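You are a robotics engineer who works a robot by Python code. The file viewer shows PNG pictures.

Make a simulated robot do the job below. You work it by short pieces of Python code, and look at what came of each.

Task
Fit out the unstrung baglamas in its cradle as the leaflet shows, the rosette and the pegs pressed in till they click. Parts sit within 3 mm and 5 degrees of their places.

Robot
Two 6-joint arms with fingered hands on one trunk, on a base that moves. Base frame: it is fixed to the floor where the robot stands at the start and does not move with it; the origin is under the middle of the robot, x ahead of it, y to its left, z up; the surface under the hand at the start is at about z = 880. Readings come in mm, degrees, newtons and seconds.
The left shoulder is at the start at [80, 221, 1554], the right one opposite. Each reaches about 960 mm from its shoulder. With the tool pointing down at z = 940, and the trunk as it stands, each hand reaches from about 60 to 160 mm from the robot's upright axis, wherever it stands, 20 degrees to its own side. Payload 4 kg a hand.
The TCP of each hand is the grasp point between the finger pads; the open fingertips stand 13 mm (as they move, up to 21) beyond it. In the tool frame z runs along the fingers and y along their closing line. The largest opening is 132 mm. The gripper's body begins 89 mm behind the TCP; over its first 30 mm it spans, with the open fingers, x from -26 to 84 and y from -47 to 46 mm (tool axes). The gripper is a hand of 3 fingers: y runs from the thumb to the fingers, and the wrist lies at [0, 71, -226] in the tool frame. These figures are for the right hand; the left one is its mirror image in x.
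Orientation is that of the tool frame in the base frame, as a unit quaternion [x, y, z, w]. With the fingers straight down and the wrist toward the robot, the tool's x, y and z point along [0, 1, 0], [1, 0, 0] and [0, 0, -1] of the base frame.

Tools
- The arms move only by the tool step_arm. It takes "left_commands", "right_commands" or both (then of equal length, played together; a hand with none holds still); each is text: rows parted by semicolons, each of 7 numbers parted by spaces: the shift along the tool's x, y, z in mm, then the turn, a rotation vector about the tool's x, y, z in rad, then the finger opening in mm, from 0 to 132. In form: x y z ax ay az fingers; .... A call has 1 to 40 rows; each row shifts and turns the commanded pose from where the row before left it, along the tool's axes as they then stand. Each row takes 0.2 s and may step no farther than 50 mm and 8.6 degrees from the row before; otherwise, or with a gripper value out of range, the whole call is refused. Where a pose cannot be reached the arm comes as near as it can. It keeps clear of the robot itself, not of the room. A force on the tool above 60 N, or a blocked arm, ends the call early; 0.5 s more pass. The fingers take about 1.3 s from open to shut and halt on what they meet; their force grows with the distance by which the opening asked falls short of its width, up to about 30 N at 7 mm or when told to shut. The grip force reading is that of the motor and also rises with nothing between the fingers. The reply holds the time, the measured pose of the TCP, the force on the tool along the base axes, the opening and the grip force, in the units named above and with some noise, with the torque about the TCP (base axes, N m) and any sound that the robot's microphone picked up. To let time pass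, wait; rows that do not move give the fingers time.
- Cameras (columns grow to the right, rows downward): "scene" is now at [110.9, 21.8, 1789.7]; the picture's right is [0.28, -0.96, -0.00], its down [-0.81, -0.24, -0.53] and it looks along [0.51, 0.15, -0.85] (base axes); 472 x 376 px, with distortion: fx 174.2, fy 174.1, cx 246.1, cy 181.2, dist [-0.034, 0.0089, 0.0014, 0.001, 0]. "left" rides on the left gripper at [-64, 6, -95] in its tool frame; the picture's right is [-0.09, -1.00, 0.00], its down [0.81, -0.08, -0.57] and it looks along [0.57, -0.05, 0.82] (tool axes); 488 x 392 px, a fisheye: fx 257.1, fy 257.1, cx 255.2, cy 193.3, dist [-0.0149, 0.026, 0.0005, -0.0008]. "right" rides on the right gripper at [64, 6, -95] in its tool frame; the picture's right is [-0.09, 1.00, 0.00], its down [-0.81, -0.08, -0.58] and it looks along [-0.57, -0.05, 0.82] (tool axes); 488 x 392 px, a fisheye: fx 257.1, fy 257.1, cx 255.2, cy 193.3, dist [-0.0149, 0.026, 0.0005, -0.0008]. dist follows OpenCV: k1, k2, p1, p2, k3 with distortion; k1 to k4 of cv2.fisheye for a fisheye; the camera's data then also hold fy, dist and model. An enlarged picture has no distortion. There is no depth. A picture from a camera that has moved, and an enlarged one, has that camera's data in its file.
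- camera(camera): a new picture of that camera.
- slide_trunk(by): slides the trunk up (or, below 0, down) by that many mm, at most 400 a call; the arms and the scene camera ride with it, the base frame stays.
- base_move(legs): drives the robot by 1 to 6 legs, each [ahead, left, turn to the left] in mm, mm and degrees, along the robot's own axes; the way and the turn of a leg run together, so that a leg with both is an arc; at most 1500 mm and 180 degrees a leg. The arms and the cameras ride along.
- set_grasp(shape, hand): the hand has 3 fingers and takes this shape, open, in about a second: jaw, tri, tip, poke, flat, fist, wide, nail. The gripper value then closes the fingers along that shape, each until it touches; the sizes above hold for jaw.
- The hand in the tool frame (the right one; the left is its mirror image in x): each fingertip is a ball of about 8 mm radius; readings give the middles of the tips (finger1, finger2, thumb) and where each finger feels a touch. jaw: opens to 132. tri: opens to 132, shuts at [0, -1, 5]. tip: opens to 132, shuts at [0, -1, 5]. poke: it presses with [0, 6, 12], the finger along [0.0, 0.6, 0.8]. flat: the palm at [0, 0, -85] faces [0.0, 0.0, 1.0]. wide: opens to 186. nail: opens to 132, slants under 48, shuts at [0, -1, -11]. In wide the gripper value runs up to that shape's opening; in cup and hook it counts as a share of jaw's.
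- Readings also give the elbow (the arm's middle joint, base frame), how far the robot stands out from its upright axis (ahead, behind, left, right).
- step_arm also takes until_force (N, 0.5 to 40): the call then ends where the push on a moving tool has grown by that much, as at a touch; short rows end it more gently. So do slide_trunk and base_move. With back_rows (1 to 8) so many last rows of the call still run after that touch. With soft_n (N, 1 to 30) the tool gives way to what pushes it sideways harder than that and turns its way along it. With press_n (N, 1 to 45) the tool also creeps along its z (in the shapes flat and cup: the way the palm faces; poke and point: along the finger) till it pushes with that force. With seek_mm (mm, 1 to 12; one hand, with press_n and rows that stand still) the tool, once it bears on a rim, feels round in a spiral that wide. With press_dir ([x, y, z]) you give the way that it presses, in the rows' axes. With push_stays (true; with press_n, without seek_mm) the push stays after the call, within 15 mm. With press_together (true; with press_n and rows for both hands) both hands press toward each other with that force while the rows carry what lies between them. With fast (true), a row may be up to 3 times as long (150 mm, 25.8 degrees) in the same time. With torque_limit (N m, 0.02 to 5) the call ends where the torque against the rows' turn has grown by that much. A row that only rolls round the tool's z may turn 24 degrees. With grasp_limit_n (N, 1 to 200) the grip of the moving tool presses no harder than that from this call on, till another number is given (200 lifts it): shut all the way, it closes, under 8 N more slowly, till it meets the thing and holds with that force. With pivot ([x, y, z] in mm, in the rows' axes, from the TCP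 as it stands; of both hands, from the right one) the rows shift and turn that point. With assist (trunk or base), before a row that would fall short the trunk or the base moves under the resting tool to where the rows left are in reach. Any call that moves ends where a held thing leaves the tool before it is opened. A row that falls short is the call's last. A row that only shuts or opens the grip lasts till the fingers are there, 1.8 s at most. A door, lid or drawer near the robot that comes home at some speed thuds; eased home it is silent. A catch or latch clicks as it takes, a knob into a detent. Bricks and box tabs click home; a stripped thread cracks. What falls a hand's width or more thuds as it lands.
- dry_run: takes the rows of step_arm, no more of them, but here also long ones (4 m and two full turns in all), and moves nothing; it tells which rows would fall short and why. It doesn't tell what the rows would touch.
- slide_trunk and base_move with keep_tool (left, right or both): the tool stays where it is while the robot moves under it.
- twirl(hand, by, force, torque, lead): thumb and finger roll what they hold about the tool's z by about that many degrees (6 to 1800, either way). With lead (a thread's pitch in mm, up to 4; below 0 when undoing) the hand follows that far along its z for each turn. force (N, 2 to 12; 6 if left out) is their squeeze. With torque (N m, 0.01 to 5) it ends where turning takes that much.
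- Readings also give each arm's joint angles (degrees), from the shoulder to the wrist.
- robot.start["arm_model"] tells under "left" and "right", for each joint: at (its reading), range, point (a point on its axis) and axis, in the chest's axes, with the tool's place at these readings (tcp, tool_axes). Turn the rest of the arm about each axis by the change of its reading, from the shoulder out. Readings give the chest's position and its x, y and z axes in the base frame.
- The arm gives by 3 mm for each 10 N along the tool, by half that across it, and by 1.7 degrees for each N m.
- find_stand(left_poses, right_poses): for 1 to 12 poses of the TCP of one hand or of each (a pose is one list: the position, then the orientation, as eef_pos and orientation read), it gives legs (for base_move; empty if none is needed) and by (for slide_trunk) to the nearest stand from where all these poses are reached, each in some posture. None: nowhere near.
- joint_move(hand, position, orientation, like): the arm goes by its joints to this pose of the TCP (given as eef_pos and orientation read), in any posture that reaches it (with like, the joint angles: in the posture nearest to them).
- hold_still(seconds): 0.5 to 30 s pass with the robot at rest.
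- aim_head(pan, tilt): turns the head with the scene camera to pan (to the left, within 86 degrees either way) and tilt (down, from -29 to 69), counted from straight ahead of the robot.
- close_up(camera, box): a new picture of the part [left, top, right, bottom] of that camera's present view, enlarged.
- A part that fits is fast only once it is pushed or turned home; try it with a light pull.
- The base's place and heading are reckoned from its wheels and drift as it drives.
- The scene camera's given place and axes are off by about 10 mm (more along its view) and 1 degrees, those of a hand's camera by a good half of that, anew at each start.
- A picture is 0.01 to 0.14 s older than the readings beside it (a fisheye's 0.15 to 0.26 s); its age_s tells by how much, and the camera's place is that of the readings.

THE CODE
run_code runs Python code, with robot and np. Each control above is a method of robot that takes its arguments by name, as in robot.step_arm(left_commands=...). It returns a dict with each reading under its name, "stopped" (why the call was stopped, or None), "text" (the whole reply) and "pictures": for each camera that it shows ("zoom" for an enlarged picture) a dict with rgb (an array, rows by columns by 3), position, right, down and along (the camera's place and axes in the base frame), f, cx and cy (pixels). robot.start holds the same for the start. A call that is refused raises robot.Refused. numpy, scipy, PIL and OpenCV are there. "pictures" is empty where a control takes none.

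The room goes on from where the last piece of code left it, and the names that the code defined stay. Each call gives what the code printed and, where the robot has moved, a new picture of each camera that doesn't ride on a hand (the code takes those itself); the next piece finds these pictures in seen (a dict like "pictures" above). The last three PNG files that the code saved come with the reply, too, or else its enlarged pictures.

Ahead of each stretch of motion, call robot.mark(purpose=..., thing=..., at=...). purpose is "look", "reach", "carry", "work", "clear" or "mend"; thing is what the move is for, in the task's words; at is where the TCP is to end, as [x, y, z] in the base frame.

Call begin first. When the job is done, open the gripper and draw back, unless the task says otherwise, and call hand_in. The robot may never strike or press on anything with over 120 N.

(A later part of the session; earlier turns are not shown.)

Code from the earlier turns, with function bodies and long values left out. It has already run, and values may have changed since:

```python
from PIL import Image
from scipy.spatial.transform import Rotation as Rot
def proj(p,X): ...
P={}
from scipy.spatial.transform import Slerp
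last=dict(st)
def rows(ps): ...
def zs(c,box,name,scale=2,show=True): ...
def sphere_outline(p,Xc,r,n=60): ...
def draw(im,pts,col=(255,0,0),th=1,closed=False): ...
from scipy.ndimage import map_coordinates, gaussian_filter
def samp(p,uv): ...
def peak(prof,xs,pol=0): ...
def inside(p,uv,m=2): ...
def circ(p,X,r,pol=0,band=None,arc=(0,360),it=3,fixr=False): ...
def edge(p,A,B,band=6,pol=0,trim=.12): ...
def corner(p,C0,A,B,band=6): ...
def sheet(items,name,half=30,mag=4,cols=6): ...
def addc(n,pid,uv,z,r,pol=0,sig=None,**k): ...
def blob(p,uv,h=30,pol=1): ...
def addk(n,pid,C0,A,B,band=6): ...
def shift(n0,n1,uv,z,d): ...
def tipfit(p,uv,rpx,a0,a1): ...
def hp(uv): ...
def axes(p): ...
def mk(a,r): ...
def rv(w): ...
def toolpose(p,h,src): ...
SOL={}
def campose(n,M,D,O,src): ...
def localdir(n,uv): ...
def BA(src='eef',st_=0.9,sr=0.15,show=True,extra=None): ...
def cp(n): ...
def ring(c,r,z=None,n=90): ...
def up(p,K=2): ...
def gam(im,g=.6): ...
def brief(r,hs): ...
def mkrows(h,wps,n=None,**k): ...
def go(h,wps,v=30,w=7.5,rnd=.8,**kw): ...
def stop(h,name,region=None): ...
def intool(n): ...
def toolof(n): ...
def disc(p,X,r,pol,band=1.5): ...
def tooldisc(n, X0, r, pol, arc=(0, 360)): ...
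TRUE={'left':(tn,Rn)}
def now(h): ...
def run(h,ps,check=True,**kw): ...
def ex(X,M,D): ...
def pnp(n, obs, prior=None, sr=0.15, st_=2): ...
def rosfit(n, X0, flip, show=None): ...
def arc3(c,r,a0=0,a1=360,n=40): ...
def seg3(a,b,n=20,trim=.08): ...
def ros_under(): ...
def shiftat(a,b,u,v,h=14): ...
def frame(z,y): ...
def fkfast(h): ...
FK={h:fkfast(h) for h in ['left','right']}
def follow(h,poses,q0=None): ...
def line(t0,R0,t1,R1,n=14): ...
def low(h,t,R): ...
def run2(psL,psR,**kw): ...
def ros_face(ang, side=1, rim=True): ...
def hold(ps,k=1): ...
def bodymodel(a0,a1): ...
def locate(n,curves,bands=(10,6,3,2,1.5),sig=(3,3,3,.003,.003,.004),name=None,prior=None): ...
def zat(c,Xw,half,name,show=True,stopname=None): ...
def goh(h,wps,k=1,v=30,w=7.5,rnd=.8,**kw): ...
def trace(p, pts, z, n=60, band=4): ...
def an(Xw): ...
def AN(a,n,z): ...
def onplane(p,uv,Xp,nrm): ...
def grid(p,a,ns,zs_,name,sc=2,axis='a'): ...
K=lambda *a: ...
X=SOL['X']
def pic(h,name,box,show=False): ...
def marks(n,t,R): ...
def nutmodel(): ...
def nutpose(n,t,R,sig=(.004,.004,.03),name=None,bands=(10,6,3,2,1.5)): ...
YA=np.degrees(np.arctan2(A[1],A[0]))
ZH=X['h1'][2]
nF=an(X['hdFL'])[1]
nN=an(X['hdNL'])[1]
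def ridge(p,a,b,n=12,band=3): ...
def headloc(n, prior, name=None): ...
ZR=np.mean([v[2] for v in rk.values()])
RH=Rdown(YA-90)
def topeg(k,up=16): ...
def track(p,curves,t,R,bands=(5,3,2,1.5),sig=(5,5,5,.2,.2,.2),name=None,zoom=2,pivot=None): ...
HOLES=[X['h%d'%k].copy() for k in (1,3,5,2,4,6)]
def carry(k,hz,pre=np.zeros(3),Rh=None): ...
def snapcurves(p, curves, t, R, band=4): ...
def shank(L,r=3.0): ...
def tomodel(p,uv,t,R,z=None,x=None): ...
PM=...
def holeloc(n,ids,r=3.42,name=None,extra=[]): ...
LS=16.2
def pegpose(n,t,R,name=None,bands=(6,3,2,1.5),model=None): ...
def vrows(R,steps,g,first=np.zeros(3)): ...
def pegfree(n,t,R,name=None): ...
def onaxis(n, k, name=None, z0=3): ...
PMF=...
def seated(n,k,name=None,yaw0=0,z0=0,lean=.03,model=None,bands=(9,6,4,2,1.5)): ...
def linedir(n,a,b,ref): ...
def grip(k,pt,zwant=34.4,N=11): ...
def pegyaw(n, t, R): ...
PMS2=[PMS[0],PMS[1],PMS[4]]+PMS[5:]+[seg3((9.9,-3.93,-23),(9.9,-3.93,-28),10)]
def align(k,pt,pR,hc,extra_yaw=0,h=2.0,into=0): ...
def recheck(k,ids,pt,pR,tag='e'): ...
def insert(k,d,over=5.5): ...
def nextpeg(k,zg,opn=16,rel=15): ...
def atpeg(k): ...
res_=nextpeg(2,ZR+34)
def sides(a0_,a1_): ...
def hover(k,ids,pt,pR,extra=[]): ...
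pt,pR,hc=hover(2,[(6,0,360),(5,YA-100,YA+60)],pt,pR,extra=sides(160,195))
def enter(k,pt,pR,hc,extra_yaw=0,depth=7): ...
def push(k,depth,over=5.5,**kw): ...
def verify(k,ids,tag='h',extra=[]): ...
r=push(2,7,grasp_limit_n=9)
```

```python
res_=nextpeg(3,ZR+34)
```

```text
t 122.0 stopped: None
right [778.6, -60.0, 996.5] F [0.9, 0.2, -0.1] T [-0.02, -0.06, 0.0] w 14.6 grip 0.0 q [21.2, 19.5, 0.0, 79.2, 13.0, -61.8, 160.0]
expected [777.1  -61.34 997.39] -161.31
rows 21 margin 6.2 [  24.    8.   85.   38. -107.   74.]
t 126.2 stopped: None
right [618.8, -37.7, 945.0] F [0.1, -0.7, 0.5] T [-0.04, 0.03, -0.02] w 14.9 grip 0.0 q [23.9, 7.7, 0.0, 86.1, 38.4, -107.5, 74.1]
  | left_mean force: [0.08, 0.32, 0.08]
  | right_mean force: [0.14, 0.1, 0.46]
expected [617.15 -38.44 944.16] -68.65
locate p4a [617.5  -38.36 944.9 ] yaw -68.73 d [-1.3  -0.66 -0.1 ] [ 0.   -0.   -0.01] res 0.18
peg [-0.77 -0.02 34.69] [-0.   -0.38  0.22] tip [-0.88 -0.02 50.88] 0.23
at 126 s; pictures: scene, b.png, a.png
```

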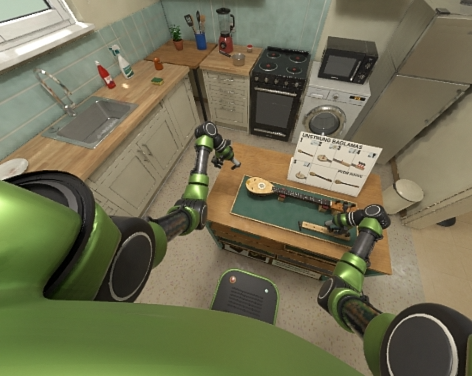

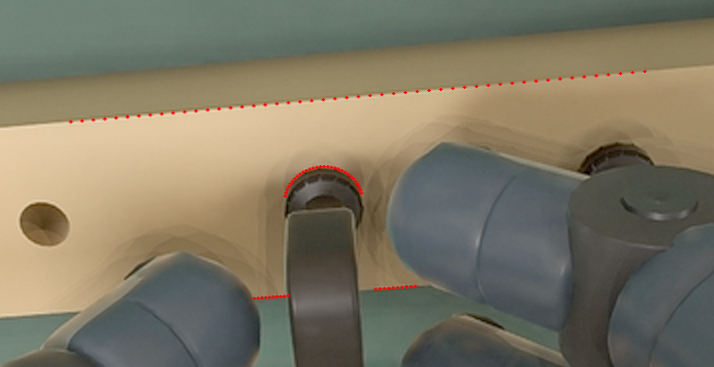

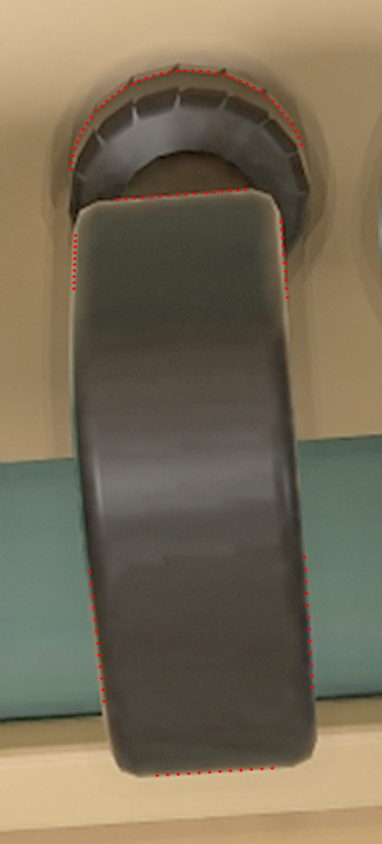

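```python
pt,pR=res_; pt=grip(3,pt,zwant=35.3,N=7.5)+[.25,-.7,0]; pR=rv(np.radians([1.6,.5,-2.2]))
r=carry(3,8.0,pre=pt+LS*pR[:,2],Rh=RH@pR.T); print(r['right_fingertips'])
pt,pR,hc=hover(3,[(4,0,360),(6,0,360),(2,YA-100,YA+60)],pt,pR,extra=[seg3(AN(112,nN,ZH),AN(180,nN,ZH),40)])
Image.fromarray(up(P['p4c'])['rgb']).save('c.png')
```

```text
t 127.6 stopped: None
right [619.1, -38.1, 945.5] F [0.2, 0.0, -0.6] T [0.01, 0.01, -0.02] w 6.6 grip 7.7 q [23.9, 7.7, 0.0, 86.1, 38.4, -107.6, 74.2]
  | right_touch: [[8.6, 4.0, 4.7], [-10.2, 2.6, 5.9], [-1.4, -4.6, 2.3]]
expected [616.77 -38.62 945.51] -68.73
[[11.9, 10.3, 4.6], [-12.3, 7.7, 4.5], [0.3, -12.5, 3.0]]
rows 21 margin 5.3 [ 16.  15.  90.   9. -67. 167.]
t 131.9 stopped: None
right [737.0, -16.0, 1021.1] F [-0.3, -0.6, 0.9] T [0.0, 0.02, 0.0] w 5.9 grip 7.0 q [15.9, 14.1, 0.0, 90.6, 9.4, -67.3, 166.4]
  | left_mean force: [0.03, 0.16, 0.17]
  | right_mean force: [-0.06, -0.05, 0.19]
  | right_touch: [[8.9, 3.4, 4.8], [-11.5, 1.6, 5.1], [-0.2, -5.6, 4.2]]
expected [ 737.48  -15.92 1021.42] -160.84
[[11.4, 8.6, 5.8], [-12.3, 7.7, 4.5], [0.3, -12.5, 3.0]]
peg [ 1.08 -1.56 35.39] [ 2.47  2.21 -0.86] tip [ 1.7  -2.27 51.56] 0.61
edges [-8.14  2.66]
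locate p4c [ 737.94  -17.2  1019.81] yaw -160.92 d [ 0.94 -1.2  -1.29] [ 0.1   0.04 -0.04] res 0.3
hole seen [ 0.05 -0.12  0.  ] 0.024
tip-hole [2.46 1.15 6.28] lean/turn [ 0.81  1.54 -1.33]
at 132 s; pictures: scene, a.png, b.png, c.png
```

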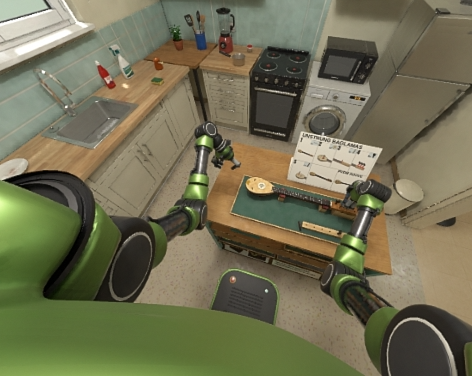

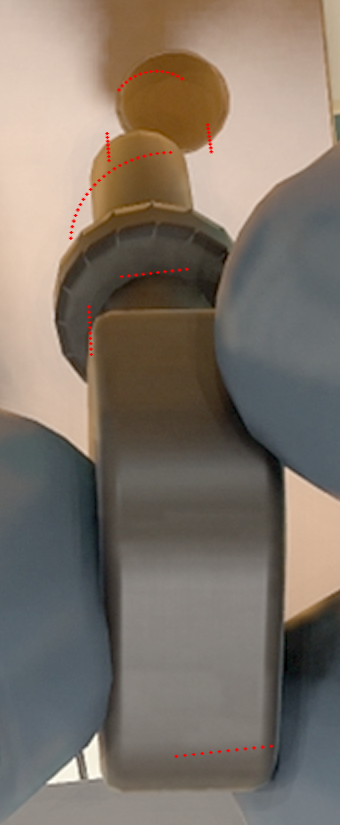

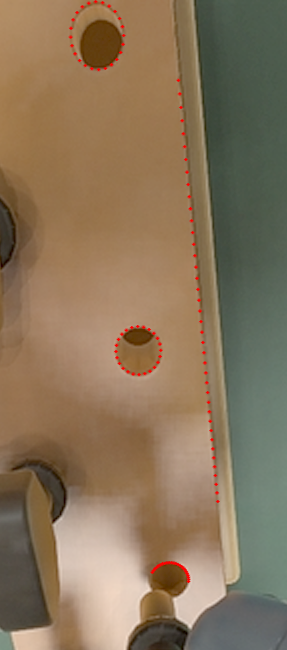

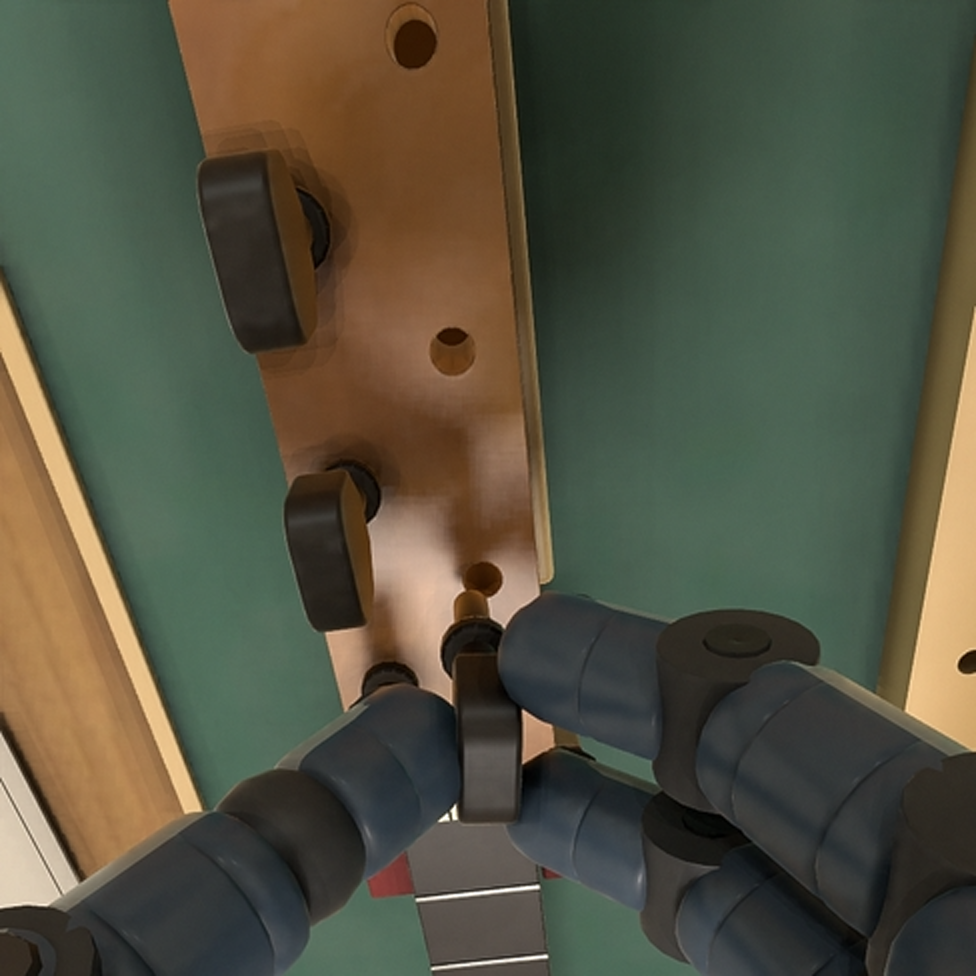

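```python
def pegsearch(n,z0,name='a.png',model=None):
    p=intool(n); model=model or PMS2; Xm=np.vstack([c[0] for c in model]); Tm=np.vstack([c[1] for c in model]); cw=np.concatenate([np.full(len(c[0]),1/len(c[0])) for c in model])
    G=gaussian_filter(np.sqrt(p['rgb'].astype(np.float32)),(1.3,1.3,0)); gy,gx=np.gradient(G,axis=(0,1)); out=[]; piv=np.array([0,0,-30.])
    for yaw in np.arange(-8,8.1,2):
      for lx in (0.5,2,3.5):
        for ly in (-2,-1,0,1,2):
            R=rv(np.radians([lx,ly,0]))@rv([0,0,np.radians(yaw)]); Y=(Xm-piv)@R.T+[0,0,z0-30]
            g=np.array([(x,y,0) for x in np.arange(-2.5,2.1,.25) for y in np.arange(-3,1.6,.25)]); uv=proj(p,Y[None]+g[:,None]); tg=proj(p,Y+.01*Tm@R.T)-proj(p,Y); tg/=np.linalg.norm(tg,axis=1)[:,None]
            iu=np.clip(np.round(uv[...,0]).astype(int),0,G.shape[1]-1); iv=np.clip(np.round(uv[...,1]).astype(int),0,G.shape[0]-1)
            m=np.linalg.norm(-gx[iv,iu]*tg[None,:,1,None]+gy[iv,iu]*tg[None,:,0,None],axis=2); sc=np.sqrt(m)@cw; i=sc.argmax(); out.append((sc[i],g[i]+[0,0,z0-30]-R@piv,R))
    _,t,R=max(out,key=lambda o:o[0]); t,R=pegpose(n,t,R,name=name,bands=(4,3,2,1.5),model=model); dy=pegyaw(n,t,R); print('edges',dy)
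    return t,R@rv([0,0,np.radians(dy.mean())])
pt,pR=pegsearch('p4d',35.3); tt,Rt=TRUE['right']
print('tip-hole',an(tt+Rt@(pt+LS*pR[:,2]))-an(hc),'lean/turn',np.degrees(Rot.from_matrix(RH.T@Rt@pR).as_rotvec()))
```

```text
peg [-1.86 -2.81 35.06] [ 2.68 -0.2   4.39] tip [-1.88 -3.57 51.24] 0.5
edges [0.67 0.87]
tip-hole [-1.06  2.6   6.61] lean/turn [ 1.06 -0.83  7.46]
at 132 s; pictures: a.png
```

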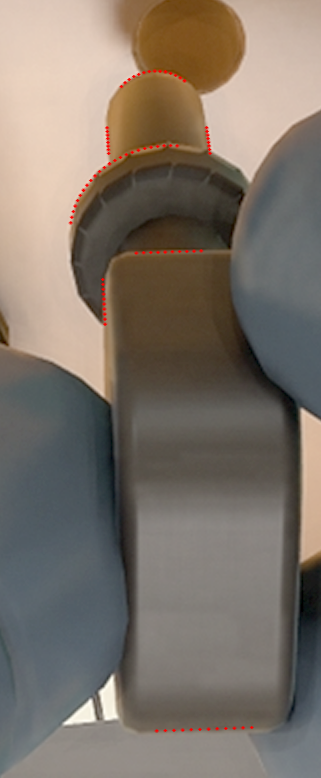

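```python
r=align(3,pt,pR,hc,h=2.5); print(r['right_fingertips'])
def recheck(k,ids,pt,pR,tag='e',extra=[]):
    n='p%d%s'%(k+1,tag); z=n+'z'; pic('right',n,[150,30,370,240]); pic('right',z,[225,120,295,215])
    pt,pR=pegpose(z,pt,pR,name='a.png',bands=(5,3,2,1.5),model=PMS2); dy=pegyaw(z,pt,pR); print('edges',dy); pR=pR@rv([0,0,np.radians(dy.mean())])
    tt,Rt=holeloc(n,ids,extra=extra); SOL['D'][z]=SOL['D'][n]; TRUE['right']=(tt,Rt); d=an(tt+Rt@(pt+LS*pR[:,2]))-an(HOLES[k])
    print('tip-hole',d,'lean/turn',np.degrees(Rot.from_matrix(RH.T@Rt@pR).as_rotvec())); return pt,pR,d
pt,pR,d=recheck(3,[(4,0,360),(6,0,360)],pt,pR,extra=[seg3(AN(112,nN,ZH),AN(175,nN,ZH),40)])
```

```text
t 133.3 stopped: None
right [736.8, -18.2, 1016.5] F [0.1, 0.0, -0.4] T [0.03, 0.02, -0.04] w 5.9 grip 7.8 q [16.4, 14.8, 0.0, 89.3, 13.2, -69.2, 158.2]
  | left_mean force: [-0.1, 0.13, 0.19]
  | right_mean force: [0.04, -0.06, -0.63]
  | right_touch: [[9.1, 3.5, 4.7], [-10.6, 1.9, 5.0], [-1.0, -4.9, 3.8]]
expected [ 736.85  -18.19 1015.77] -153.49
[[11.4, 8.6, 5.8], [-12.3, 7.7, 4.5], [0.3, -12.5, 3.0]]
peg [-1.77 -2.81 34.88] [ 2.67 -0.27  4.56] tip [-1.82 -3.56 51.06] 0.39
edges [ 0.55 -2.56]
locate p4e [ 736.85  -17.93 1015.6 ] yaw -153.47 d [ 0.05  0.27 -0.9 ] [0.01 0.01 0.07] res 0.26
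tip-hole [ 0.03 -0.17  2.5 ] lean/turn [-0.17  0.13 -1.63]
at 133 s; pictures: scene, a.png
```

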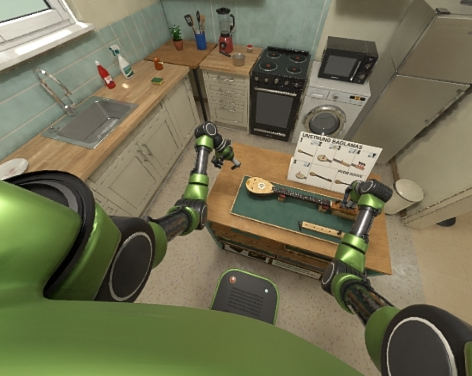

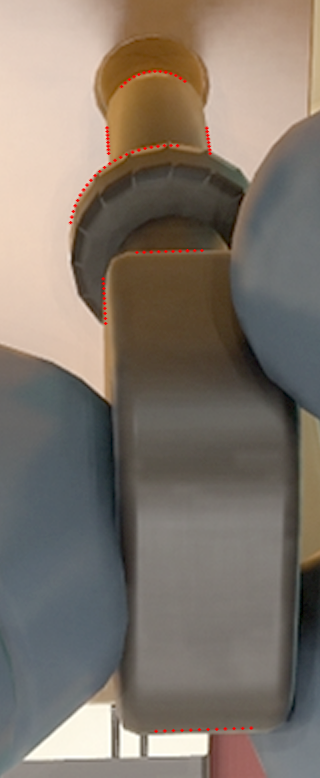

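```python
r=insert(3,d)
if not r['stopped'] and abs(r['right_ft_force'][2])<4:
    r=push(3,7,grasp_limit_n=9); print(r['right_fingertips'])
    verify(3,[(4,0,360)],extra=[seg3(AN(112,nN,ZH),AN(165,nN,ZH),40)])
Image.fromarray(up(pic('right','p4k',[150,90,350,260]))['rgb']).save('c.png')
```

```text
t 134.9 stopped: None
right [738.0, -17.7, 1008.8] F [0.5, -0.4, 0.7] T [0.02, 0.01, 0.0] w 5.9 grip 7.3 q [16.4, 14.6, 0.0, 88.1, 13.4, -67.8, 157.8]
  | right_touch: [[9.6, 4.6, 5.0], [-11.2, 2.2, 5.3], [-0.9, -4.9, 4.2]]
expected [ 736.98  -17.84 1006.09] -153.47
t 136.8 stopped: None
right [738.0, -17.4, 997.1] F [0.2, -0.3, -0.9] T [0.0, 0.0, 0.02] w 4.5 grip 6.3 q [16.4, 14.5, 0.0, 86.4, 13.5, -66.0, 157.4]
  | right_touch: [[4.9, 3.5, 3.3], [-9.5, 1.8, 4.7], [-2.2, -4.0, 3.3]]
expected [736.98 -17.83 995.51] -153.47
[[11.9, 6.5, 3.6], [-12.3, 7.7, 4.5], [0.2, -11.1, 3.8]]
locate p4h [738.16 -17.79 995.6 ] yaw -153.57 d [ 0.16 -0.39 -1.5 ] [ 0.01 -0.   -0.02] res 0.11
collar over wood -0.76 off [0.08 0.13] lean/turn [-2.34  1.05  7.37] 0.6
turn [ 8.77 10.78]
at 137 s; pictures: scene, b.png, c.png
```

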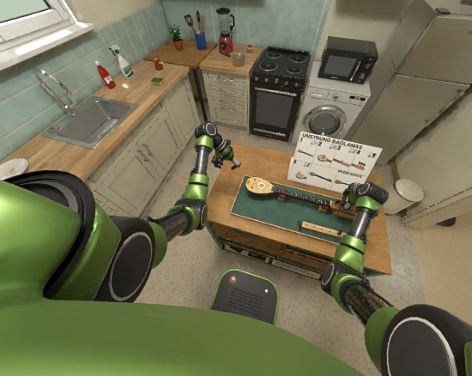

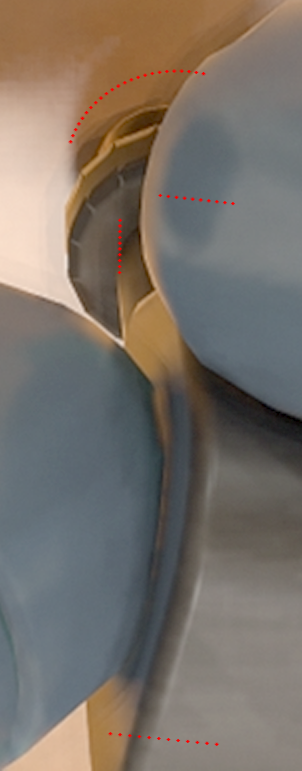

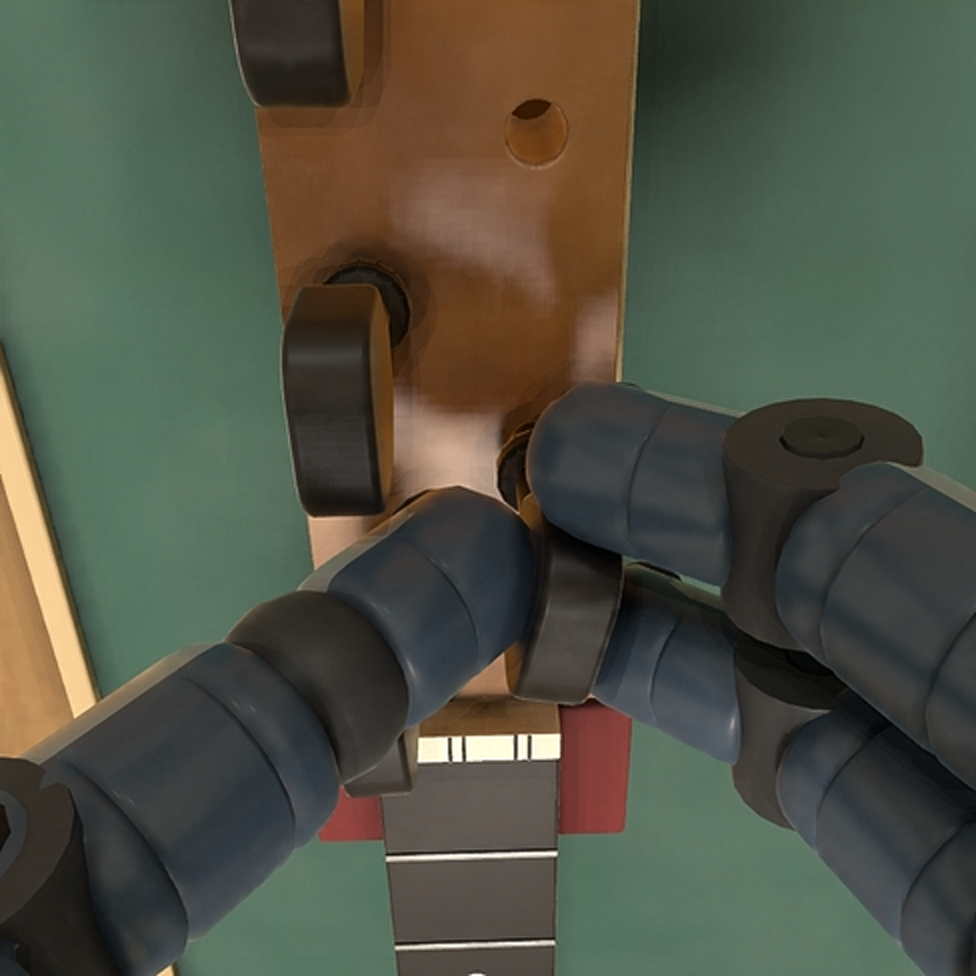

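```python
import inspect
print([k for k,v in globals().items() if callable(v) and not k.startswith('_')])
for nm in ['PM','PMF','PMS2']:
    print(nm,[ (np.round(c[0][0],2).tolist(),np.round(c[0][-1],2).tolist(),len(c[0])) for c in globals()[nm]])
print(last['text'])
pic('right','p4m',[150,30,370,240]); pic('right','p4mz',[215,115,305,215])
```

```text
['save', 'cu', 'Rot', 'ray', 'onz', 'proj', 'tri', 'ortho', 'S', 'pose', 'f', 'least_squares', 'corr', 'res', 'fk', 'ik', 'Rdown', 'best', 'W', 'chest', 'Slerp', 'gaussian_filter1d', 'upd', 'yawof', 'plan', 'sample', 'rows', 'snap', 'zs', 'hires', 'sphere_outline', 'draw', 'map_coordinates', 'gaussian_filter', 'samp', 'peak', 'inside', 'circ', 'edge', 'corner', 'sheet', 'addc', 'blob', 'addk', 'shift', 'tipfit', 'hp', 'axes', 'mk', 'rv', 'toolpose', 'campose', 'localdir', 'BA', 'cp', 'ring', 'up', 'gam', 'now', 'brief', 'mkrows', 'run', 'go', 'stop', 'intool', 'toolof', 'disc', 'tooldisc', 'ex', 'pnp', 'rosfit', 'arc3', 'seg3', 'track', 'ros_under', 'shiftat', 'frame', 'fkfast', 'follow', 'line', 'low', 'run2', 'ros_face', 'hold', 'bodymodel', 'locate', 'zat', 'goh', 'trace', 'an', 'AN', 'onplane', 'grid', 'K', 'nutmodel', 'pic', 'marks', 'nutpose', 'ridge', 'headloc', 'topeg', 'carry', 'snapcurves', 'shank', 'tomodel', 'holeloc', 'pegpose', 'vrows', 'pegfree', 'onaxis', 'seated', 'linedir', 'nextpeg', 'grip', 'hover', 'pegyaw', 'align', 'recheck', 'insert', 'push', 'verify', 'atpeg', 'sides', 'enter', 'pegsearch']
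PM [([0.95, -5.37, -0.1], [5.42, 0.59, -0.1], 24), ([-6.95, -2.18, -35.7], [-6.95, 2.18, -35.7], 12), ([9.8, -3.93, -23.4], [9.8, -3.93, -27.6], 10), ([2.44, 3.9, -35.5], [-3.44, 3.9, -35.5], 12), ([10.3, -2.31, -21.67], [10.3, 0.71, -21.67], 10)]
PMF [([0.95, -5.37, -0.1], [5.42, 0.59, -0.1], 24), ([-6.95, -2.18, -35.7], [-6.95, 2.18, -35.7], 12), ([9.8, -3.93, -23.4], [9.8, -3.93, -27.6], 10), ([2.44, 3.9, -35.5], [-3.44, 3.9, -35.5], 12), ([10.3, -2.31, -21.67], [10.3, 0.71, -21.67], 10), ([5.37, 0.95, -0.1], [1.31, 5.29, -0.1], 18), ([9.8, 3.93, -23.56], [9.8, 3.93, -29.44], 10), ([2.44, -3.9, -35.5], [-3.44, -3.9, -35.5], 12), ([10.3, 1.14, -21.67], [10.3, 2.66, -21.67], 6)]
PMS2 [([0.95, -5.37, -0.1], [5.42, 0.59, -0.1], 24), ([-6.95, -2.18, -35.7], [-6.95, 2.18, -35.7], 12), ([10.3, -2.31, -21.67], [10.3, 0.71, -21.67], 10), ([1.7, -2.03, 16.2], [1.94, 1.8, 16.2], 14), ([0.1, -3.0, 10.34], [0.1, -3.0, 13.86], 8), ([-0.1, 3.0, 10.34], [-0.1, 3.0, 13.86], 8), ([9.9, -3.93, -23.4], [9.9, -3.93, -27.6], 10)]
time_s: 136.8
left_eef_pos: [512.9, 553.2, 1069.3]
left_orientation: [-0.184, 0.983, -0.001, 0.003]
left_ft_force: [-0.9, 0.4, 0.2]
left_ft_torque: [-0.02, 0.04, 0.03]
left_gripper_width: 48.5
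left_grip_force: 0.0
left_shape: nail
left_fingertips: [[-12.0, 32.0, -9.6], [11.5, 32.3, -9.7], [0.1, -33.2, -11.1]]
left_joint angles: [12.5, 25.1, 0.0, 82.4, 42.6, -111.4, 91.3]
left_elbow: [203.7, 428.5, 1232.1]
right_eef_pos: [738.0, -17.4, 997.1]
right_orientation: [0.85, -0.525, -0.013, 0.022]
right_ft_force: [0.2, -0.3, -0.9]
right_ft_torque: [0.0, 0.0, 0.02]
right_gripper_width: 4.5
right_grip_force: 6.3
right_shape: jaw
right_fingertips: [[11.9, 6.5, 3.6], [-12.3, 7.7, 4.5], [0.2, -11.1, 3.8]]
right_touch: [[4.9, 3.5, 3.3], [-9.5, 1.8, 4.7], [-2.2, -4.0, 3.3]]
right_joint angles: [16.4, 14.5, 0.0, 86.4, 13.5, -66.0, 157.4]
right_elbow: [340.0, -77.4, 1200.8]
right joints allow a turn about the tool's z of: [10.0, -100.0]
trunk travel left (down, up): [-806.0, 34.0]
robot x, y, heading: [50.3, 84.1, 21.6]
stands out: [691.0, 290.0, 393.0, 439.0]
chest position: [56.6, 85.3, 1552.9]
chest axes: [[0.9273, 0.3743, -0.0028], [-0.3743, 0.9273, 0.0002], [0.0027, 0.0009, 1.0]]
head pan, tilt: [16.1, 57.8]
at 137 s; pictures: 464_zoom.png, 466_zoom.png
```

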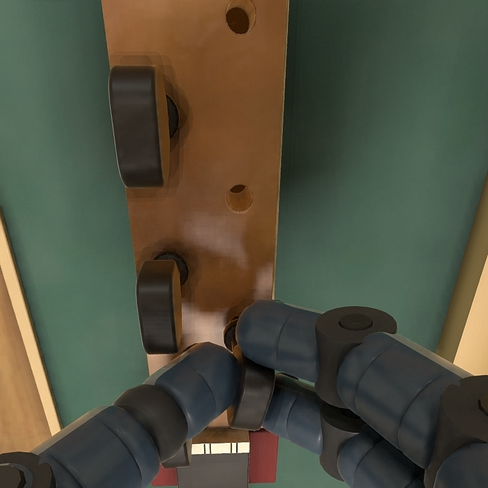

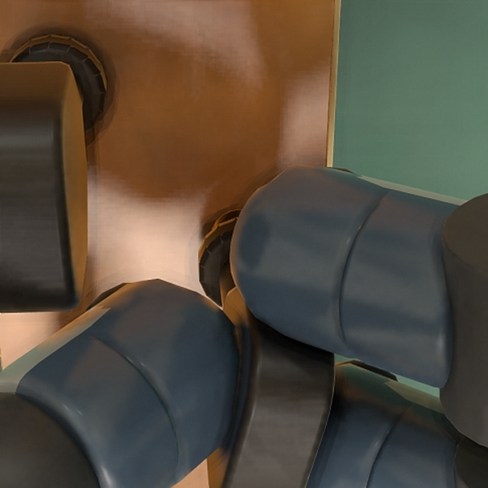

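```python
pic('right','p4mz2',[225,150,305,230],show=False)
q=up(P['p4mz2'],2); Image.fromarray(gam(q['rgb'],.5)).save('a.png')
q=up(P['p4m'],2); Image.fromarray(gam(q['rgb'],.6)).save('b.png')
print(TRUE['right'], an(TRUE['right'][0]), an(HOLES[3]))
print({k:np.round(an(v),2) for k,v in X.items() if k.startswith('h')})
```

```text
(array([738.16, -17.79, 995.6 ]), array([[ 0.45, -0.89, -0.04],
       [-0.9 , -0.44, -0.02],
       [ 0.  ,  0.05, -1.  ]])) [106.38  -9.74 995.6 ] [104.34  -9.98 961.91]
{'h1': array([ 85.41,   9.99, 961.93]), 'h2': array([104.34,  -9.98, 961.91]), 'h3': array([123.36,  10.05, 961.9 ]), 'h4': array([142.51,  -9.9 , 961.89]), 'h5': array([161.34,  10.07, 961.9 ]), 'h6': array([180.46,  -9.95, 961.9 ]), 'hdFL': array([ 62.12,  19.91, 961.92]), 'hdFR': array([197.13,  20.18, 961.9 ]), 'hdNL': array([ 62.16, -19.81, 961.83]), 'hole': array([-316.36,   -0.01,  962.23])}
at 137 s; pictures: a.png, b.png
```

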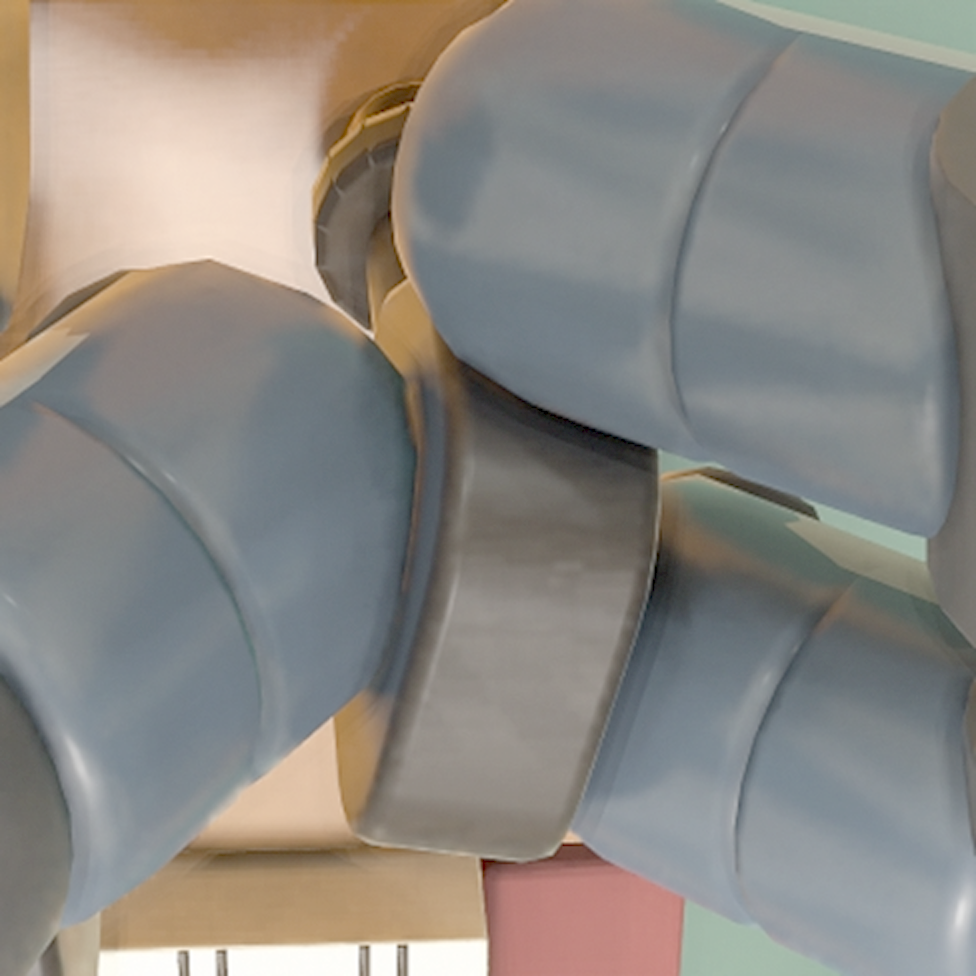

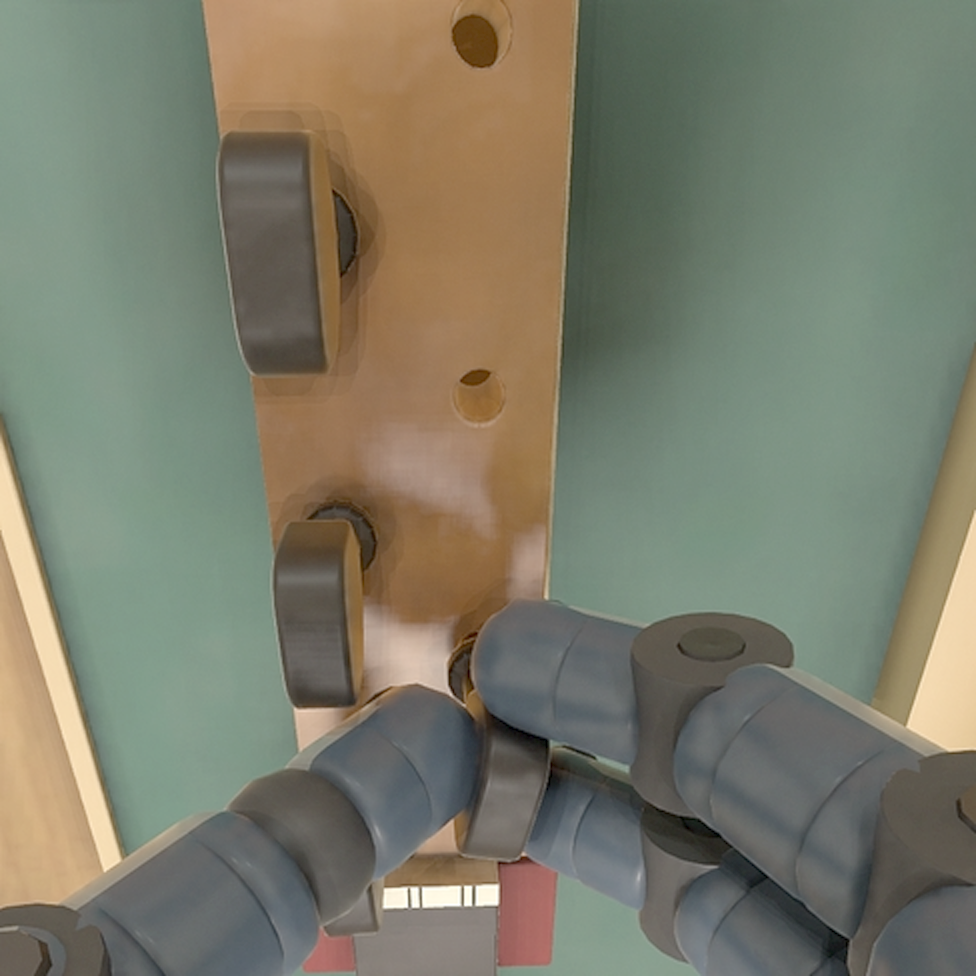

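```python
tt,Rt=TRUE['right']
g=HOLES[3]+[0,0,41.]
robot.mark(purpose='mend',thing='peg 4: it slipped in the fingers; grip it anew',at=g.tolist())
r=run('right','0 0 0 0 0 0 15')
print(r['right_gripper_width'],r['right_fingertips'],r.get('right_touch'))
pic('right','p4n',[150,30,370,240]); pic('right','p4nz',[220,130,310,220])
q=up(P['p4nz'],2); Image.fromarray(gam(q['rgb'],.5)).save('a.png')
```

```text
t 138.1 stopped: None
right [738.0, -16.9, 997.6] F [0.4, 0.6, -0.9] T [0.01, -0.02, 0.02] w 13.0 grip 0.1 q [16.3, 14.5, 0.0, 86.4, 13.5, -66.0, 157.5]
  | left_mean force: [-0.04, -0.16, 0.38]
  | right_mean force: [-0.02, -0.75, 0.12]
expected [738.16 -17.79 995.6 ] -153.57
13.0 [[12.0, 11.9, 3.6], [-11.5, 12.8, 5.7], [0.6, -15.4, 4.0]] None
at 138 s; pictures: scene, a.png
```

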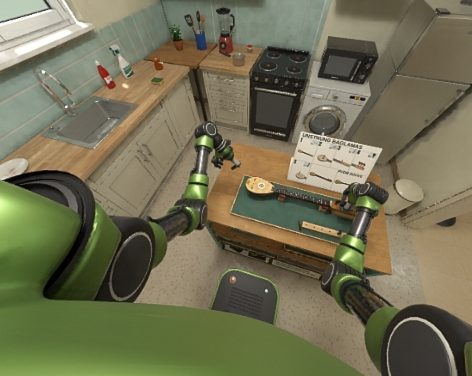

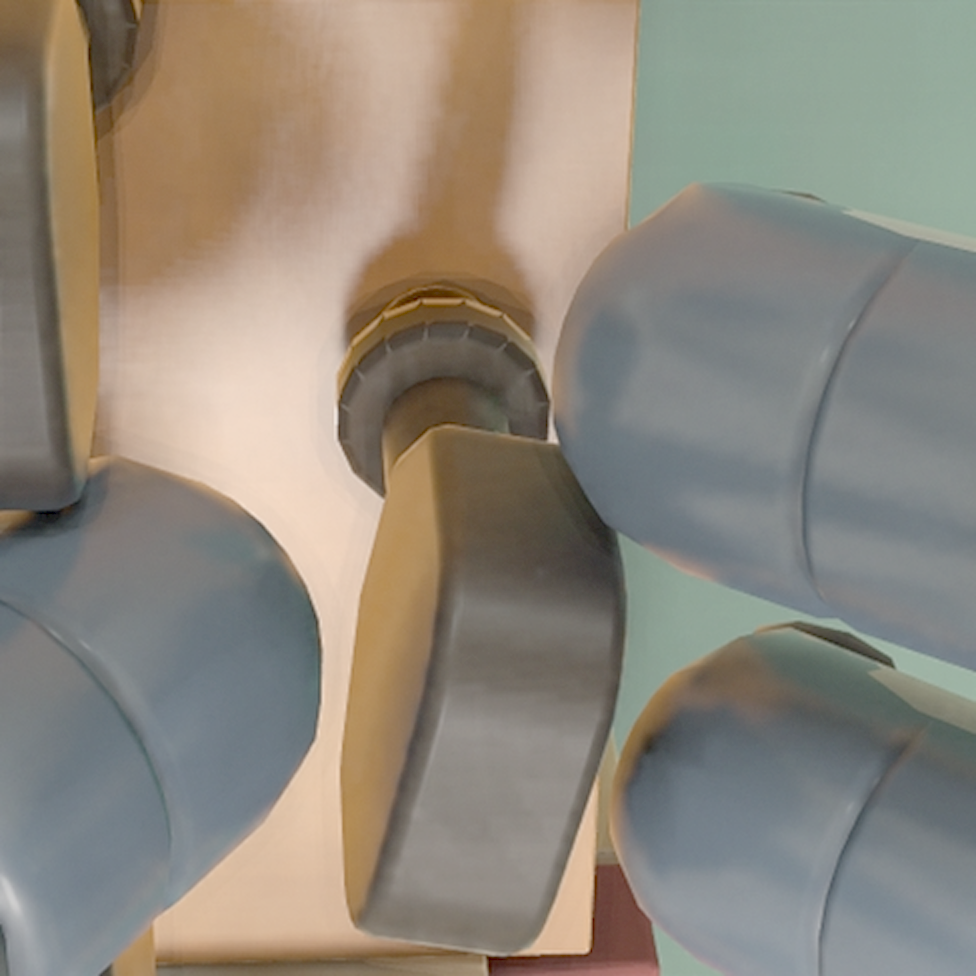

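```python
print(nF,nN)
tt,Rt=holeloc('p4n',[(4,0,360),(6,YA+100,YA+260)],name='b.png',extra=sides(110,175)); SOL['D']['p4nz']=SOL['D']['p4n']; TRUE['right']=(tt,Rt); print(an(tt),np.degrees(Rot.from_matrix(RH.T@Rt).as_rotvec()))
p=cp('p4nz')
best_=[]
for z0 in (2,3,4,5,6):
    for y0 in (2,6,10):
        t,R,e=track(p,PMF,HOLES[3]+[0,0,z0],RH@rv([0,0,np.radians(y0)]),bands=(9,6,4,2,1.5),sig=(.3,.3,2,.04,.04,.15))
        print(z0,y0,np.round(an(t)-an(HOLES[3]),2),np.round(np.degrees(Rot.from_matrix(RH.T@R).as_rotvec()),2),round(e,2)); best_.append((e,t,R))
e,t,R=min(best_,key=lambda b:b[0]); t,R,e=track(p,PMF,t,R,bands=(3,2,1.5),sig=(.3,.3,2,.04,.04,.15),name='a.png')
```

```text
19.914895551114025 -19.81214630893239
locate p4n [737.82 -17.65 995.05] yaw -153.31 d [-0.18 -0.75 -2.55] [-0.    0.06  0.3 ] res 0.33
[106.13 -10.01 995.05] [-2.86  0.22 -5.34]
2 2 [-0.14 -0.25  3.14] [-0.03 -0.2   0.4 ] 0.47
2 6 [-1.09 -0.35  1.3 ] [ 0.28 -2.06  0.26] 0.45
2 10 [-0.29 -0.25  2.69] [-0.11  1.25 12.02] 0.21
3 2 [ 0.13 -0.22  3.58] [-0.61  1.04  2.1 ] 0.46
3 6 [-0.36 -0.26  2.53] [-0.1   1.38 12.04] 0.26
3 10 [-0.36 -0.26  2.53] [-0.1   1.38 12.05] 0.27
4 2 [ 0.18 -0.22  3.68] [-0.75  1.04  2.46] 0.47
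4 6 [-0.36 -0.26  2.54] [-0.11  1.38 12.04] 0.26
4 10 [-0.36 -0.26  2.54] [-0.1   1.38 12.05] 0.27
5 2 [ 0.19 -0.21  3.71] [-0.53  0.98  1.95] 0.49
5 6 [-0.36 -0.26  2.54] [-0.1   1.38 12.05] 0.27
5 10 [-0.36 -0.26  2.54] [-0.1   1.38 12.05] 0.27
6 2 [ 0.61 -0.14  4.57] [0.15 1.09 0.53] 0.6
6 6 [-0.36 -0.26  2.54] [-0.11  1.37 12.03] 0.26
6 10 [-0.36 -0.26  2.54] [-0.1   1.38 12.05] 0.27
at 138 s; pictures: b.png, a.png
```

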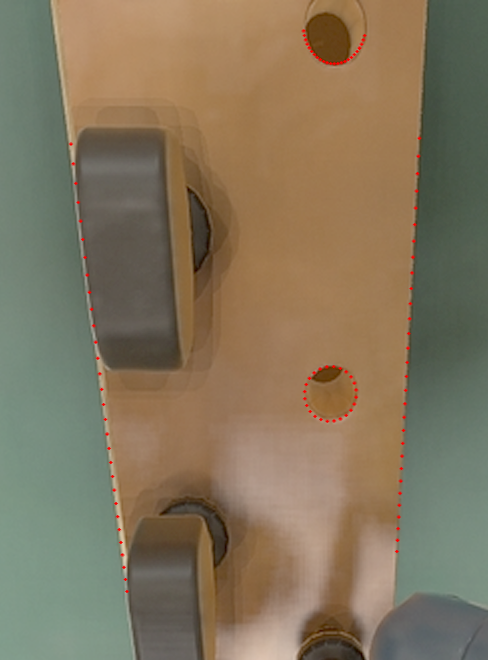

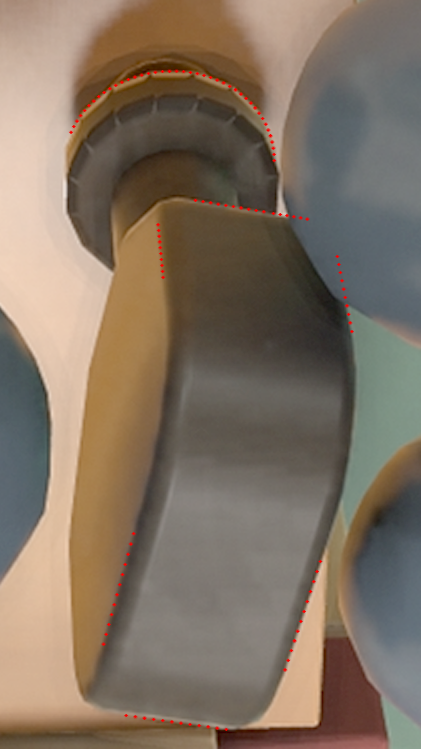

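```python
print(FK['right'][1])
t4,R4=t,R
dy=pegyaw('p4nz',Rt.T@(t4-tt),Rt.T@R4); print('edges',dy)
Rg=RH@rv([0,0,np.radians(9)])
hc=t4-30*R4[:,2]   # middle of the head
g=hc+[0,0,35.2-30]-Rg[:,0]*0.0+Rg[:,1]*0.6
print(an(g),an(hc))
ps=hold(mkrows('right',[(g,Rg,14)],v=3,w=4,rnd=.4),3); q,m=follow('right',ps); print(len(ps),m,np.round(q[-1]))
print(robot.dry_run(right_commands=rows(ps))['text'])
```

```text
[[-107.  107.]
 [ -66.  124.]
 [   2.  147.]
 [-164.  164.]
 [-115.  115.]
 [-172.  172.]]
edges [ 0.07 -0.61]
[103.16 -10.71 999.62] [103.26 -10.12 994.42]
9 -2.6741332555317 [ 14.  13.  88.   3. -61. 175.]
every row is in reach
right fingertips at the last pose, as now bent (base frame): [[726.0, -29.0, 997.0], [720.0, -6.0, 995.0], [751.0, -12.0, 997.0]]
at 138 s; pictures: scene
```

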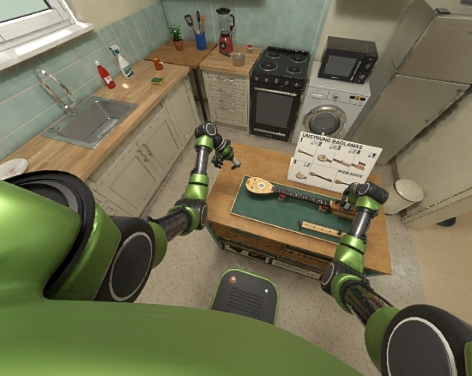

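```python
Rg=RH@rv(np.radians([-.8,0,0]))@rv([0,0,np.radians(5)])
g=hc+[0,0,35.6-30]+Rg[:,0]*0.0+Rg[:,1]*0.4
ps=hold(mkrows('right',[(g,Rg,14)],v=3,w=4,rnd=.4),3); q,m=follow('right',ps); print(len(ps),m,np.round(q[-1]))
r=run('right',ps)
print(r['right_gripper_width'],r['right_fingertips'],r.get('right_touch'))
pic('right','p4o',[150,30,370,240]); pic('right','p4oz',[220,130,310,220])
tt,Rt=holeloc('p4o',[(4,0,360),(6,YA+100,YA+260)],name='b.png',extra=sides(110,175)); SOL['D']['p4oz']=SOL['D']['p4o']; TRUE['right']=(tt,Rt); print(an(tt),np.degrees(Rot.from_matrix(RH.T@Rt).as_rotvec()))
t,R,e=track(cp('p4oz'),PMF,t4,R4,bands=(9,6,4,2,1.5),sig=(.3,.3,2,.04,.04,.15),name='a.png')
print(np.round(an(t)-an(HOLES[3]),2),np.round(np.degrees(Rot.from_matrix(RH.T@R).as_rotvec()),2),round(e,2), 'head in tool',Rt.T@(t-31*R[:,2]-tt))
```

```text
8 2.2932989422901073 [ 15.  13.  88.   6. -62. 170.]
t 139.8 stopped: None
right [735.9, -15.6, 1002.0] F [-0.1, 0.1, -0.2] T [0.02, 0.0, 0.01] w 10.6 grip 0.1 q [15.2, 12.8, 0.0, 89.2, 6.9, -63.1, 169.5]
  | left_mean force: [-0.29, 0.14, 0.25]
  | right_mean force: [-0.17, -0.12, 0.03]
  | right_touch: [[8.8, 4.8, 5.5], -, -]
expected [ 736.28  -15.12 1000.03] -163.65
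10.6 [[12.2, 10.9, 4.1], [-11.5, 12.8, 5.7], [0.3, -13.9, 3.8]] [[8.8, 4.8, 5.5], None, None]
locate p4o [ 737.13  -15.89 1000.64] yaw -163.66 d [ 1.23 -0.29 -1.36] [ 0.06 -0.05 -0.01] res 0.37
[ 104.24  -10.01 1000.64] [-0.73 -0.1   5.01]
[-0.41  0.45  3.12] [ 0.53  1.55 13.08] 0.23 head in tool [-1.18 -0.24  4.62]
at 140 s; pictures: scene, b.png, a.png
```

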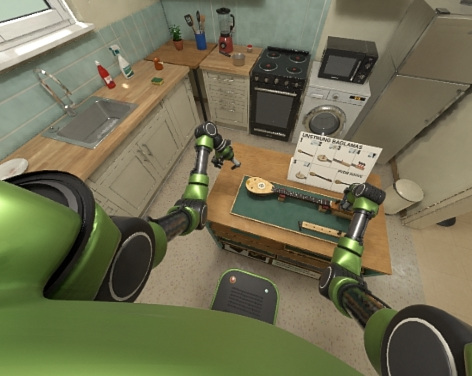

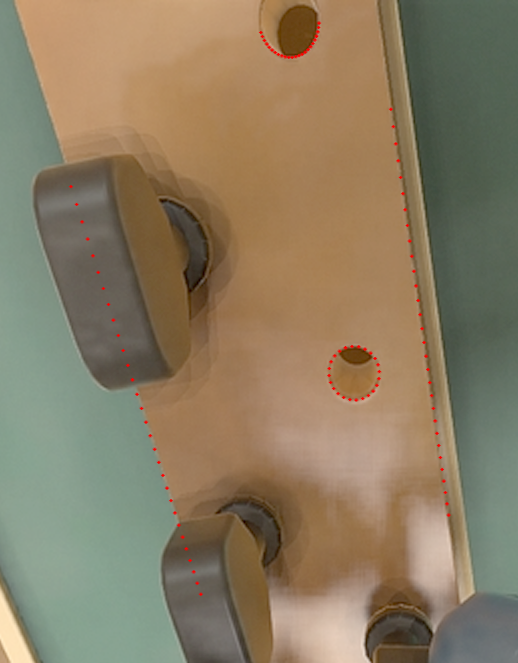

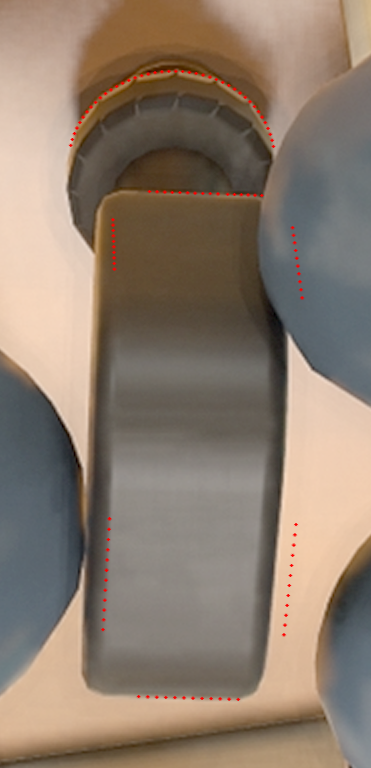

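```python
PMG=[PM[0],PM[1],PM[4],PMF[5],seg3((2.44,4.0,-34.9),(-5,4.0,-34.9),12),seg3((9.3,-4.0,-23),(9.3,-4.0,-29),10),seg3((2.44,-4.0,-34.9),(-5,-4.0,-34.9),12)]
def pegfit(n,k,z0s=(2.6,),yaws=(4,8,12),lxs=(-2,0,2),model=None,name='a.png',sz=1.5,bands=(7,5,3,2,1.5)):
    p=cp(n); out=[]; model=model or PMG
    for z0 in z0s:
      for y0 in yaws:
        for lx in lxs:
            R0=RH@rv(np.radians([lx,0,0]))@rv([0,0,np.radians(y0)])
            t,R,e=track(p,model,HOLES[k]+[0,0,z0],R0,bands=bands,sig=(.3,.3,sz,.04,.04,.15))
            print(z0,y0,lx,np.round(an(t)-an(HOLES[k]),2),np.round(np.degrees(Rot.from_matrix(RH.T@R).as_rotvec()),2),round(e,2)); out.append((e,t,R))
    e,t,R=min(out,key=lambda b:b[0]); t,R,e=track(p,model,t,R,bands=(3,2,1.5),sig=(.3,.3,sz,.04,.04,.15),name=name); return t,R
t,R=pegfit('p4oz',3)
print(np.round(an(t)-an(HOLES[3]),2),np.round(np.degrees(Rot.from_matrix(RH.T@R).as_rotvec()),2),'head in tool',Rt.T@(t-31*R[:,2]-tt), pegyaw('p4oz',Rt.T@(t-tt),Rt.T@R))
```

```text
2.6 4 -2 [-0.29  0.4   3.82] [-0.48 -3.83  7.04] 0.33
2.6 4 0 [-0.34  0.41  3.72] [ 0.45 -3.72  3.98] 0.41
2.6 4 2 [0.08 0.02 3.36] [ 2.21 -2.22  3.83] 0.56
2.6 8 -2 [-0.26  0.4   3.91] [-0.47 -3.87  7.02] 0.37
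2.6 8 0 [-0.32  0.43  3.74] [ 1.21 -3.59  8.61] 0.52
2.6 8 2 [-0.09  0.02  2.92] [ 1.48 -2.15  5.55] 0.56
2.6 12 -2 [-0.01  0.37  4.44] [-0.3  -3.61 12.54] 0.3
2.6 12 0 [-0.32  0.43  3.74] [ 1.21 -3.59  8.62] 0.52
2.6 12 2 [-0.08 -0.05  2.96] [ 1.36 -2.12  7.02] 0.54
[-0.09  0.39  4.25] [-0.26 -3.6  12.43] head in tool [ 1.93 -0.56  3.53] [ 4.1  -2.22]
at 140 s; pictures: a.png
```

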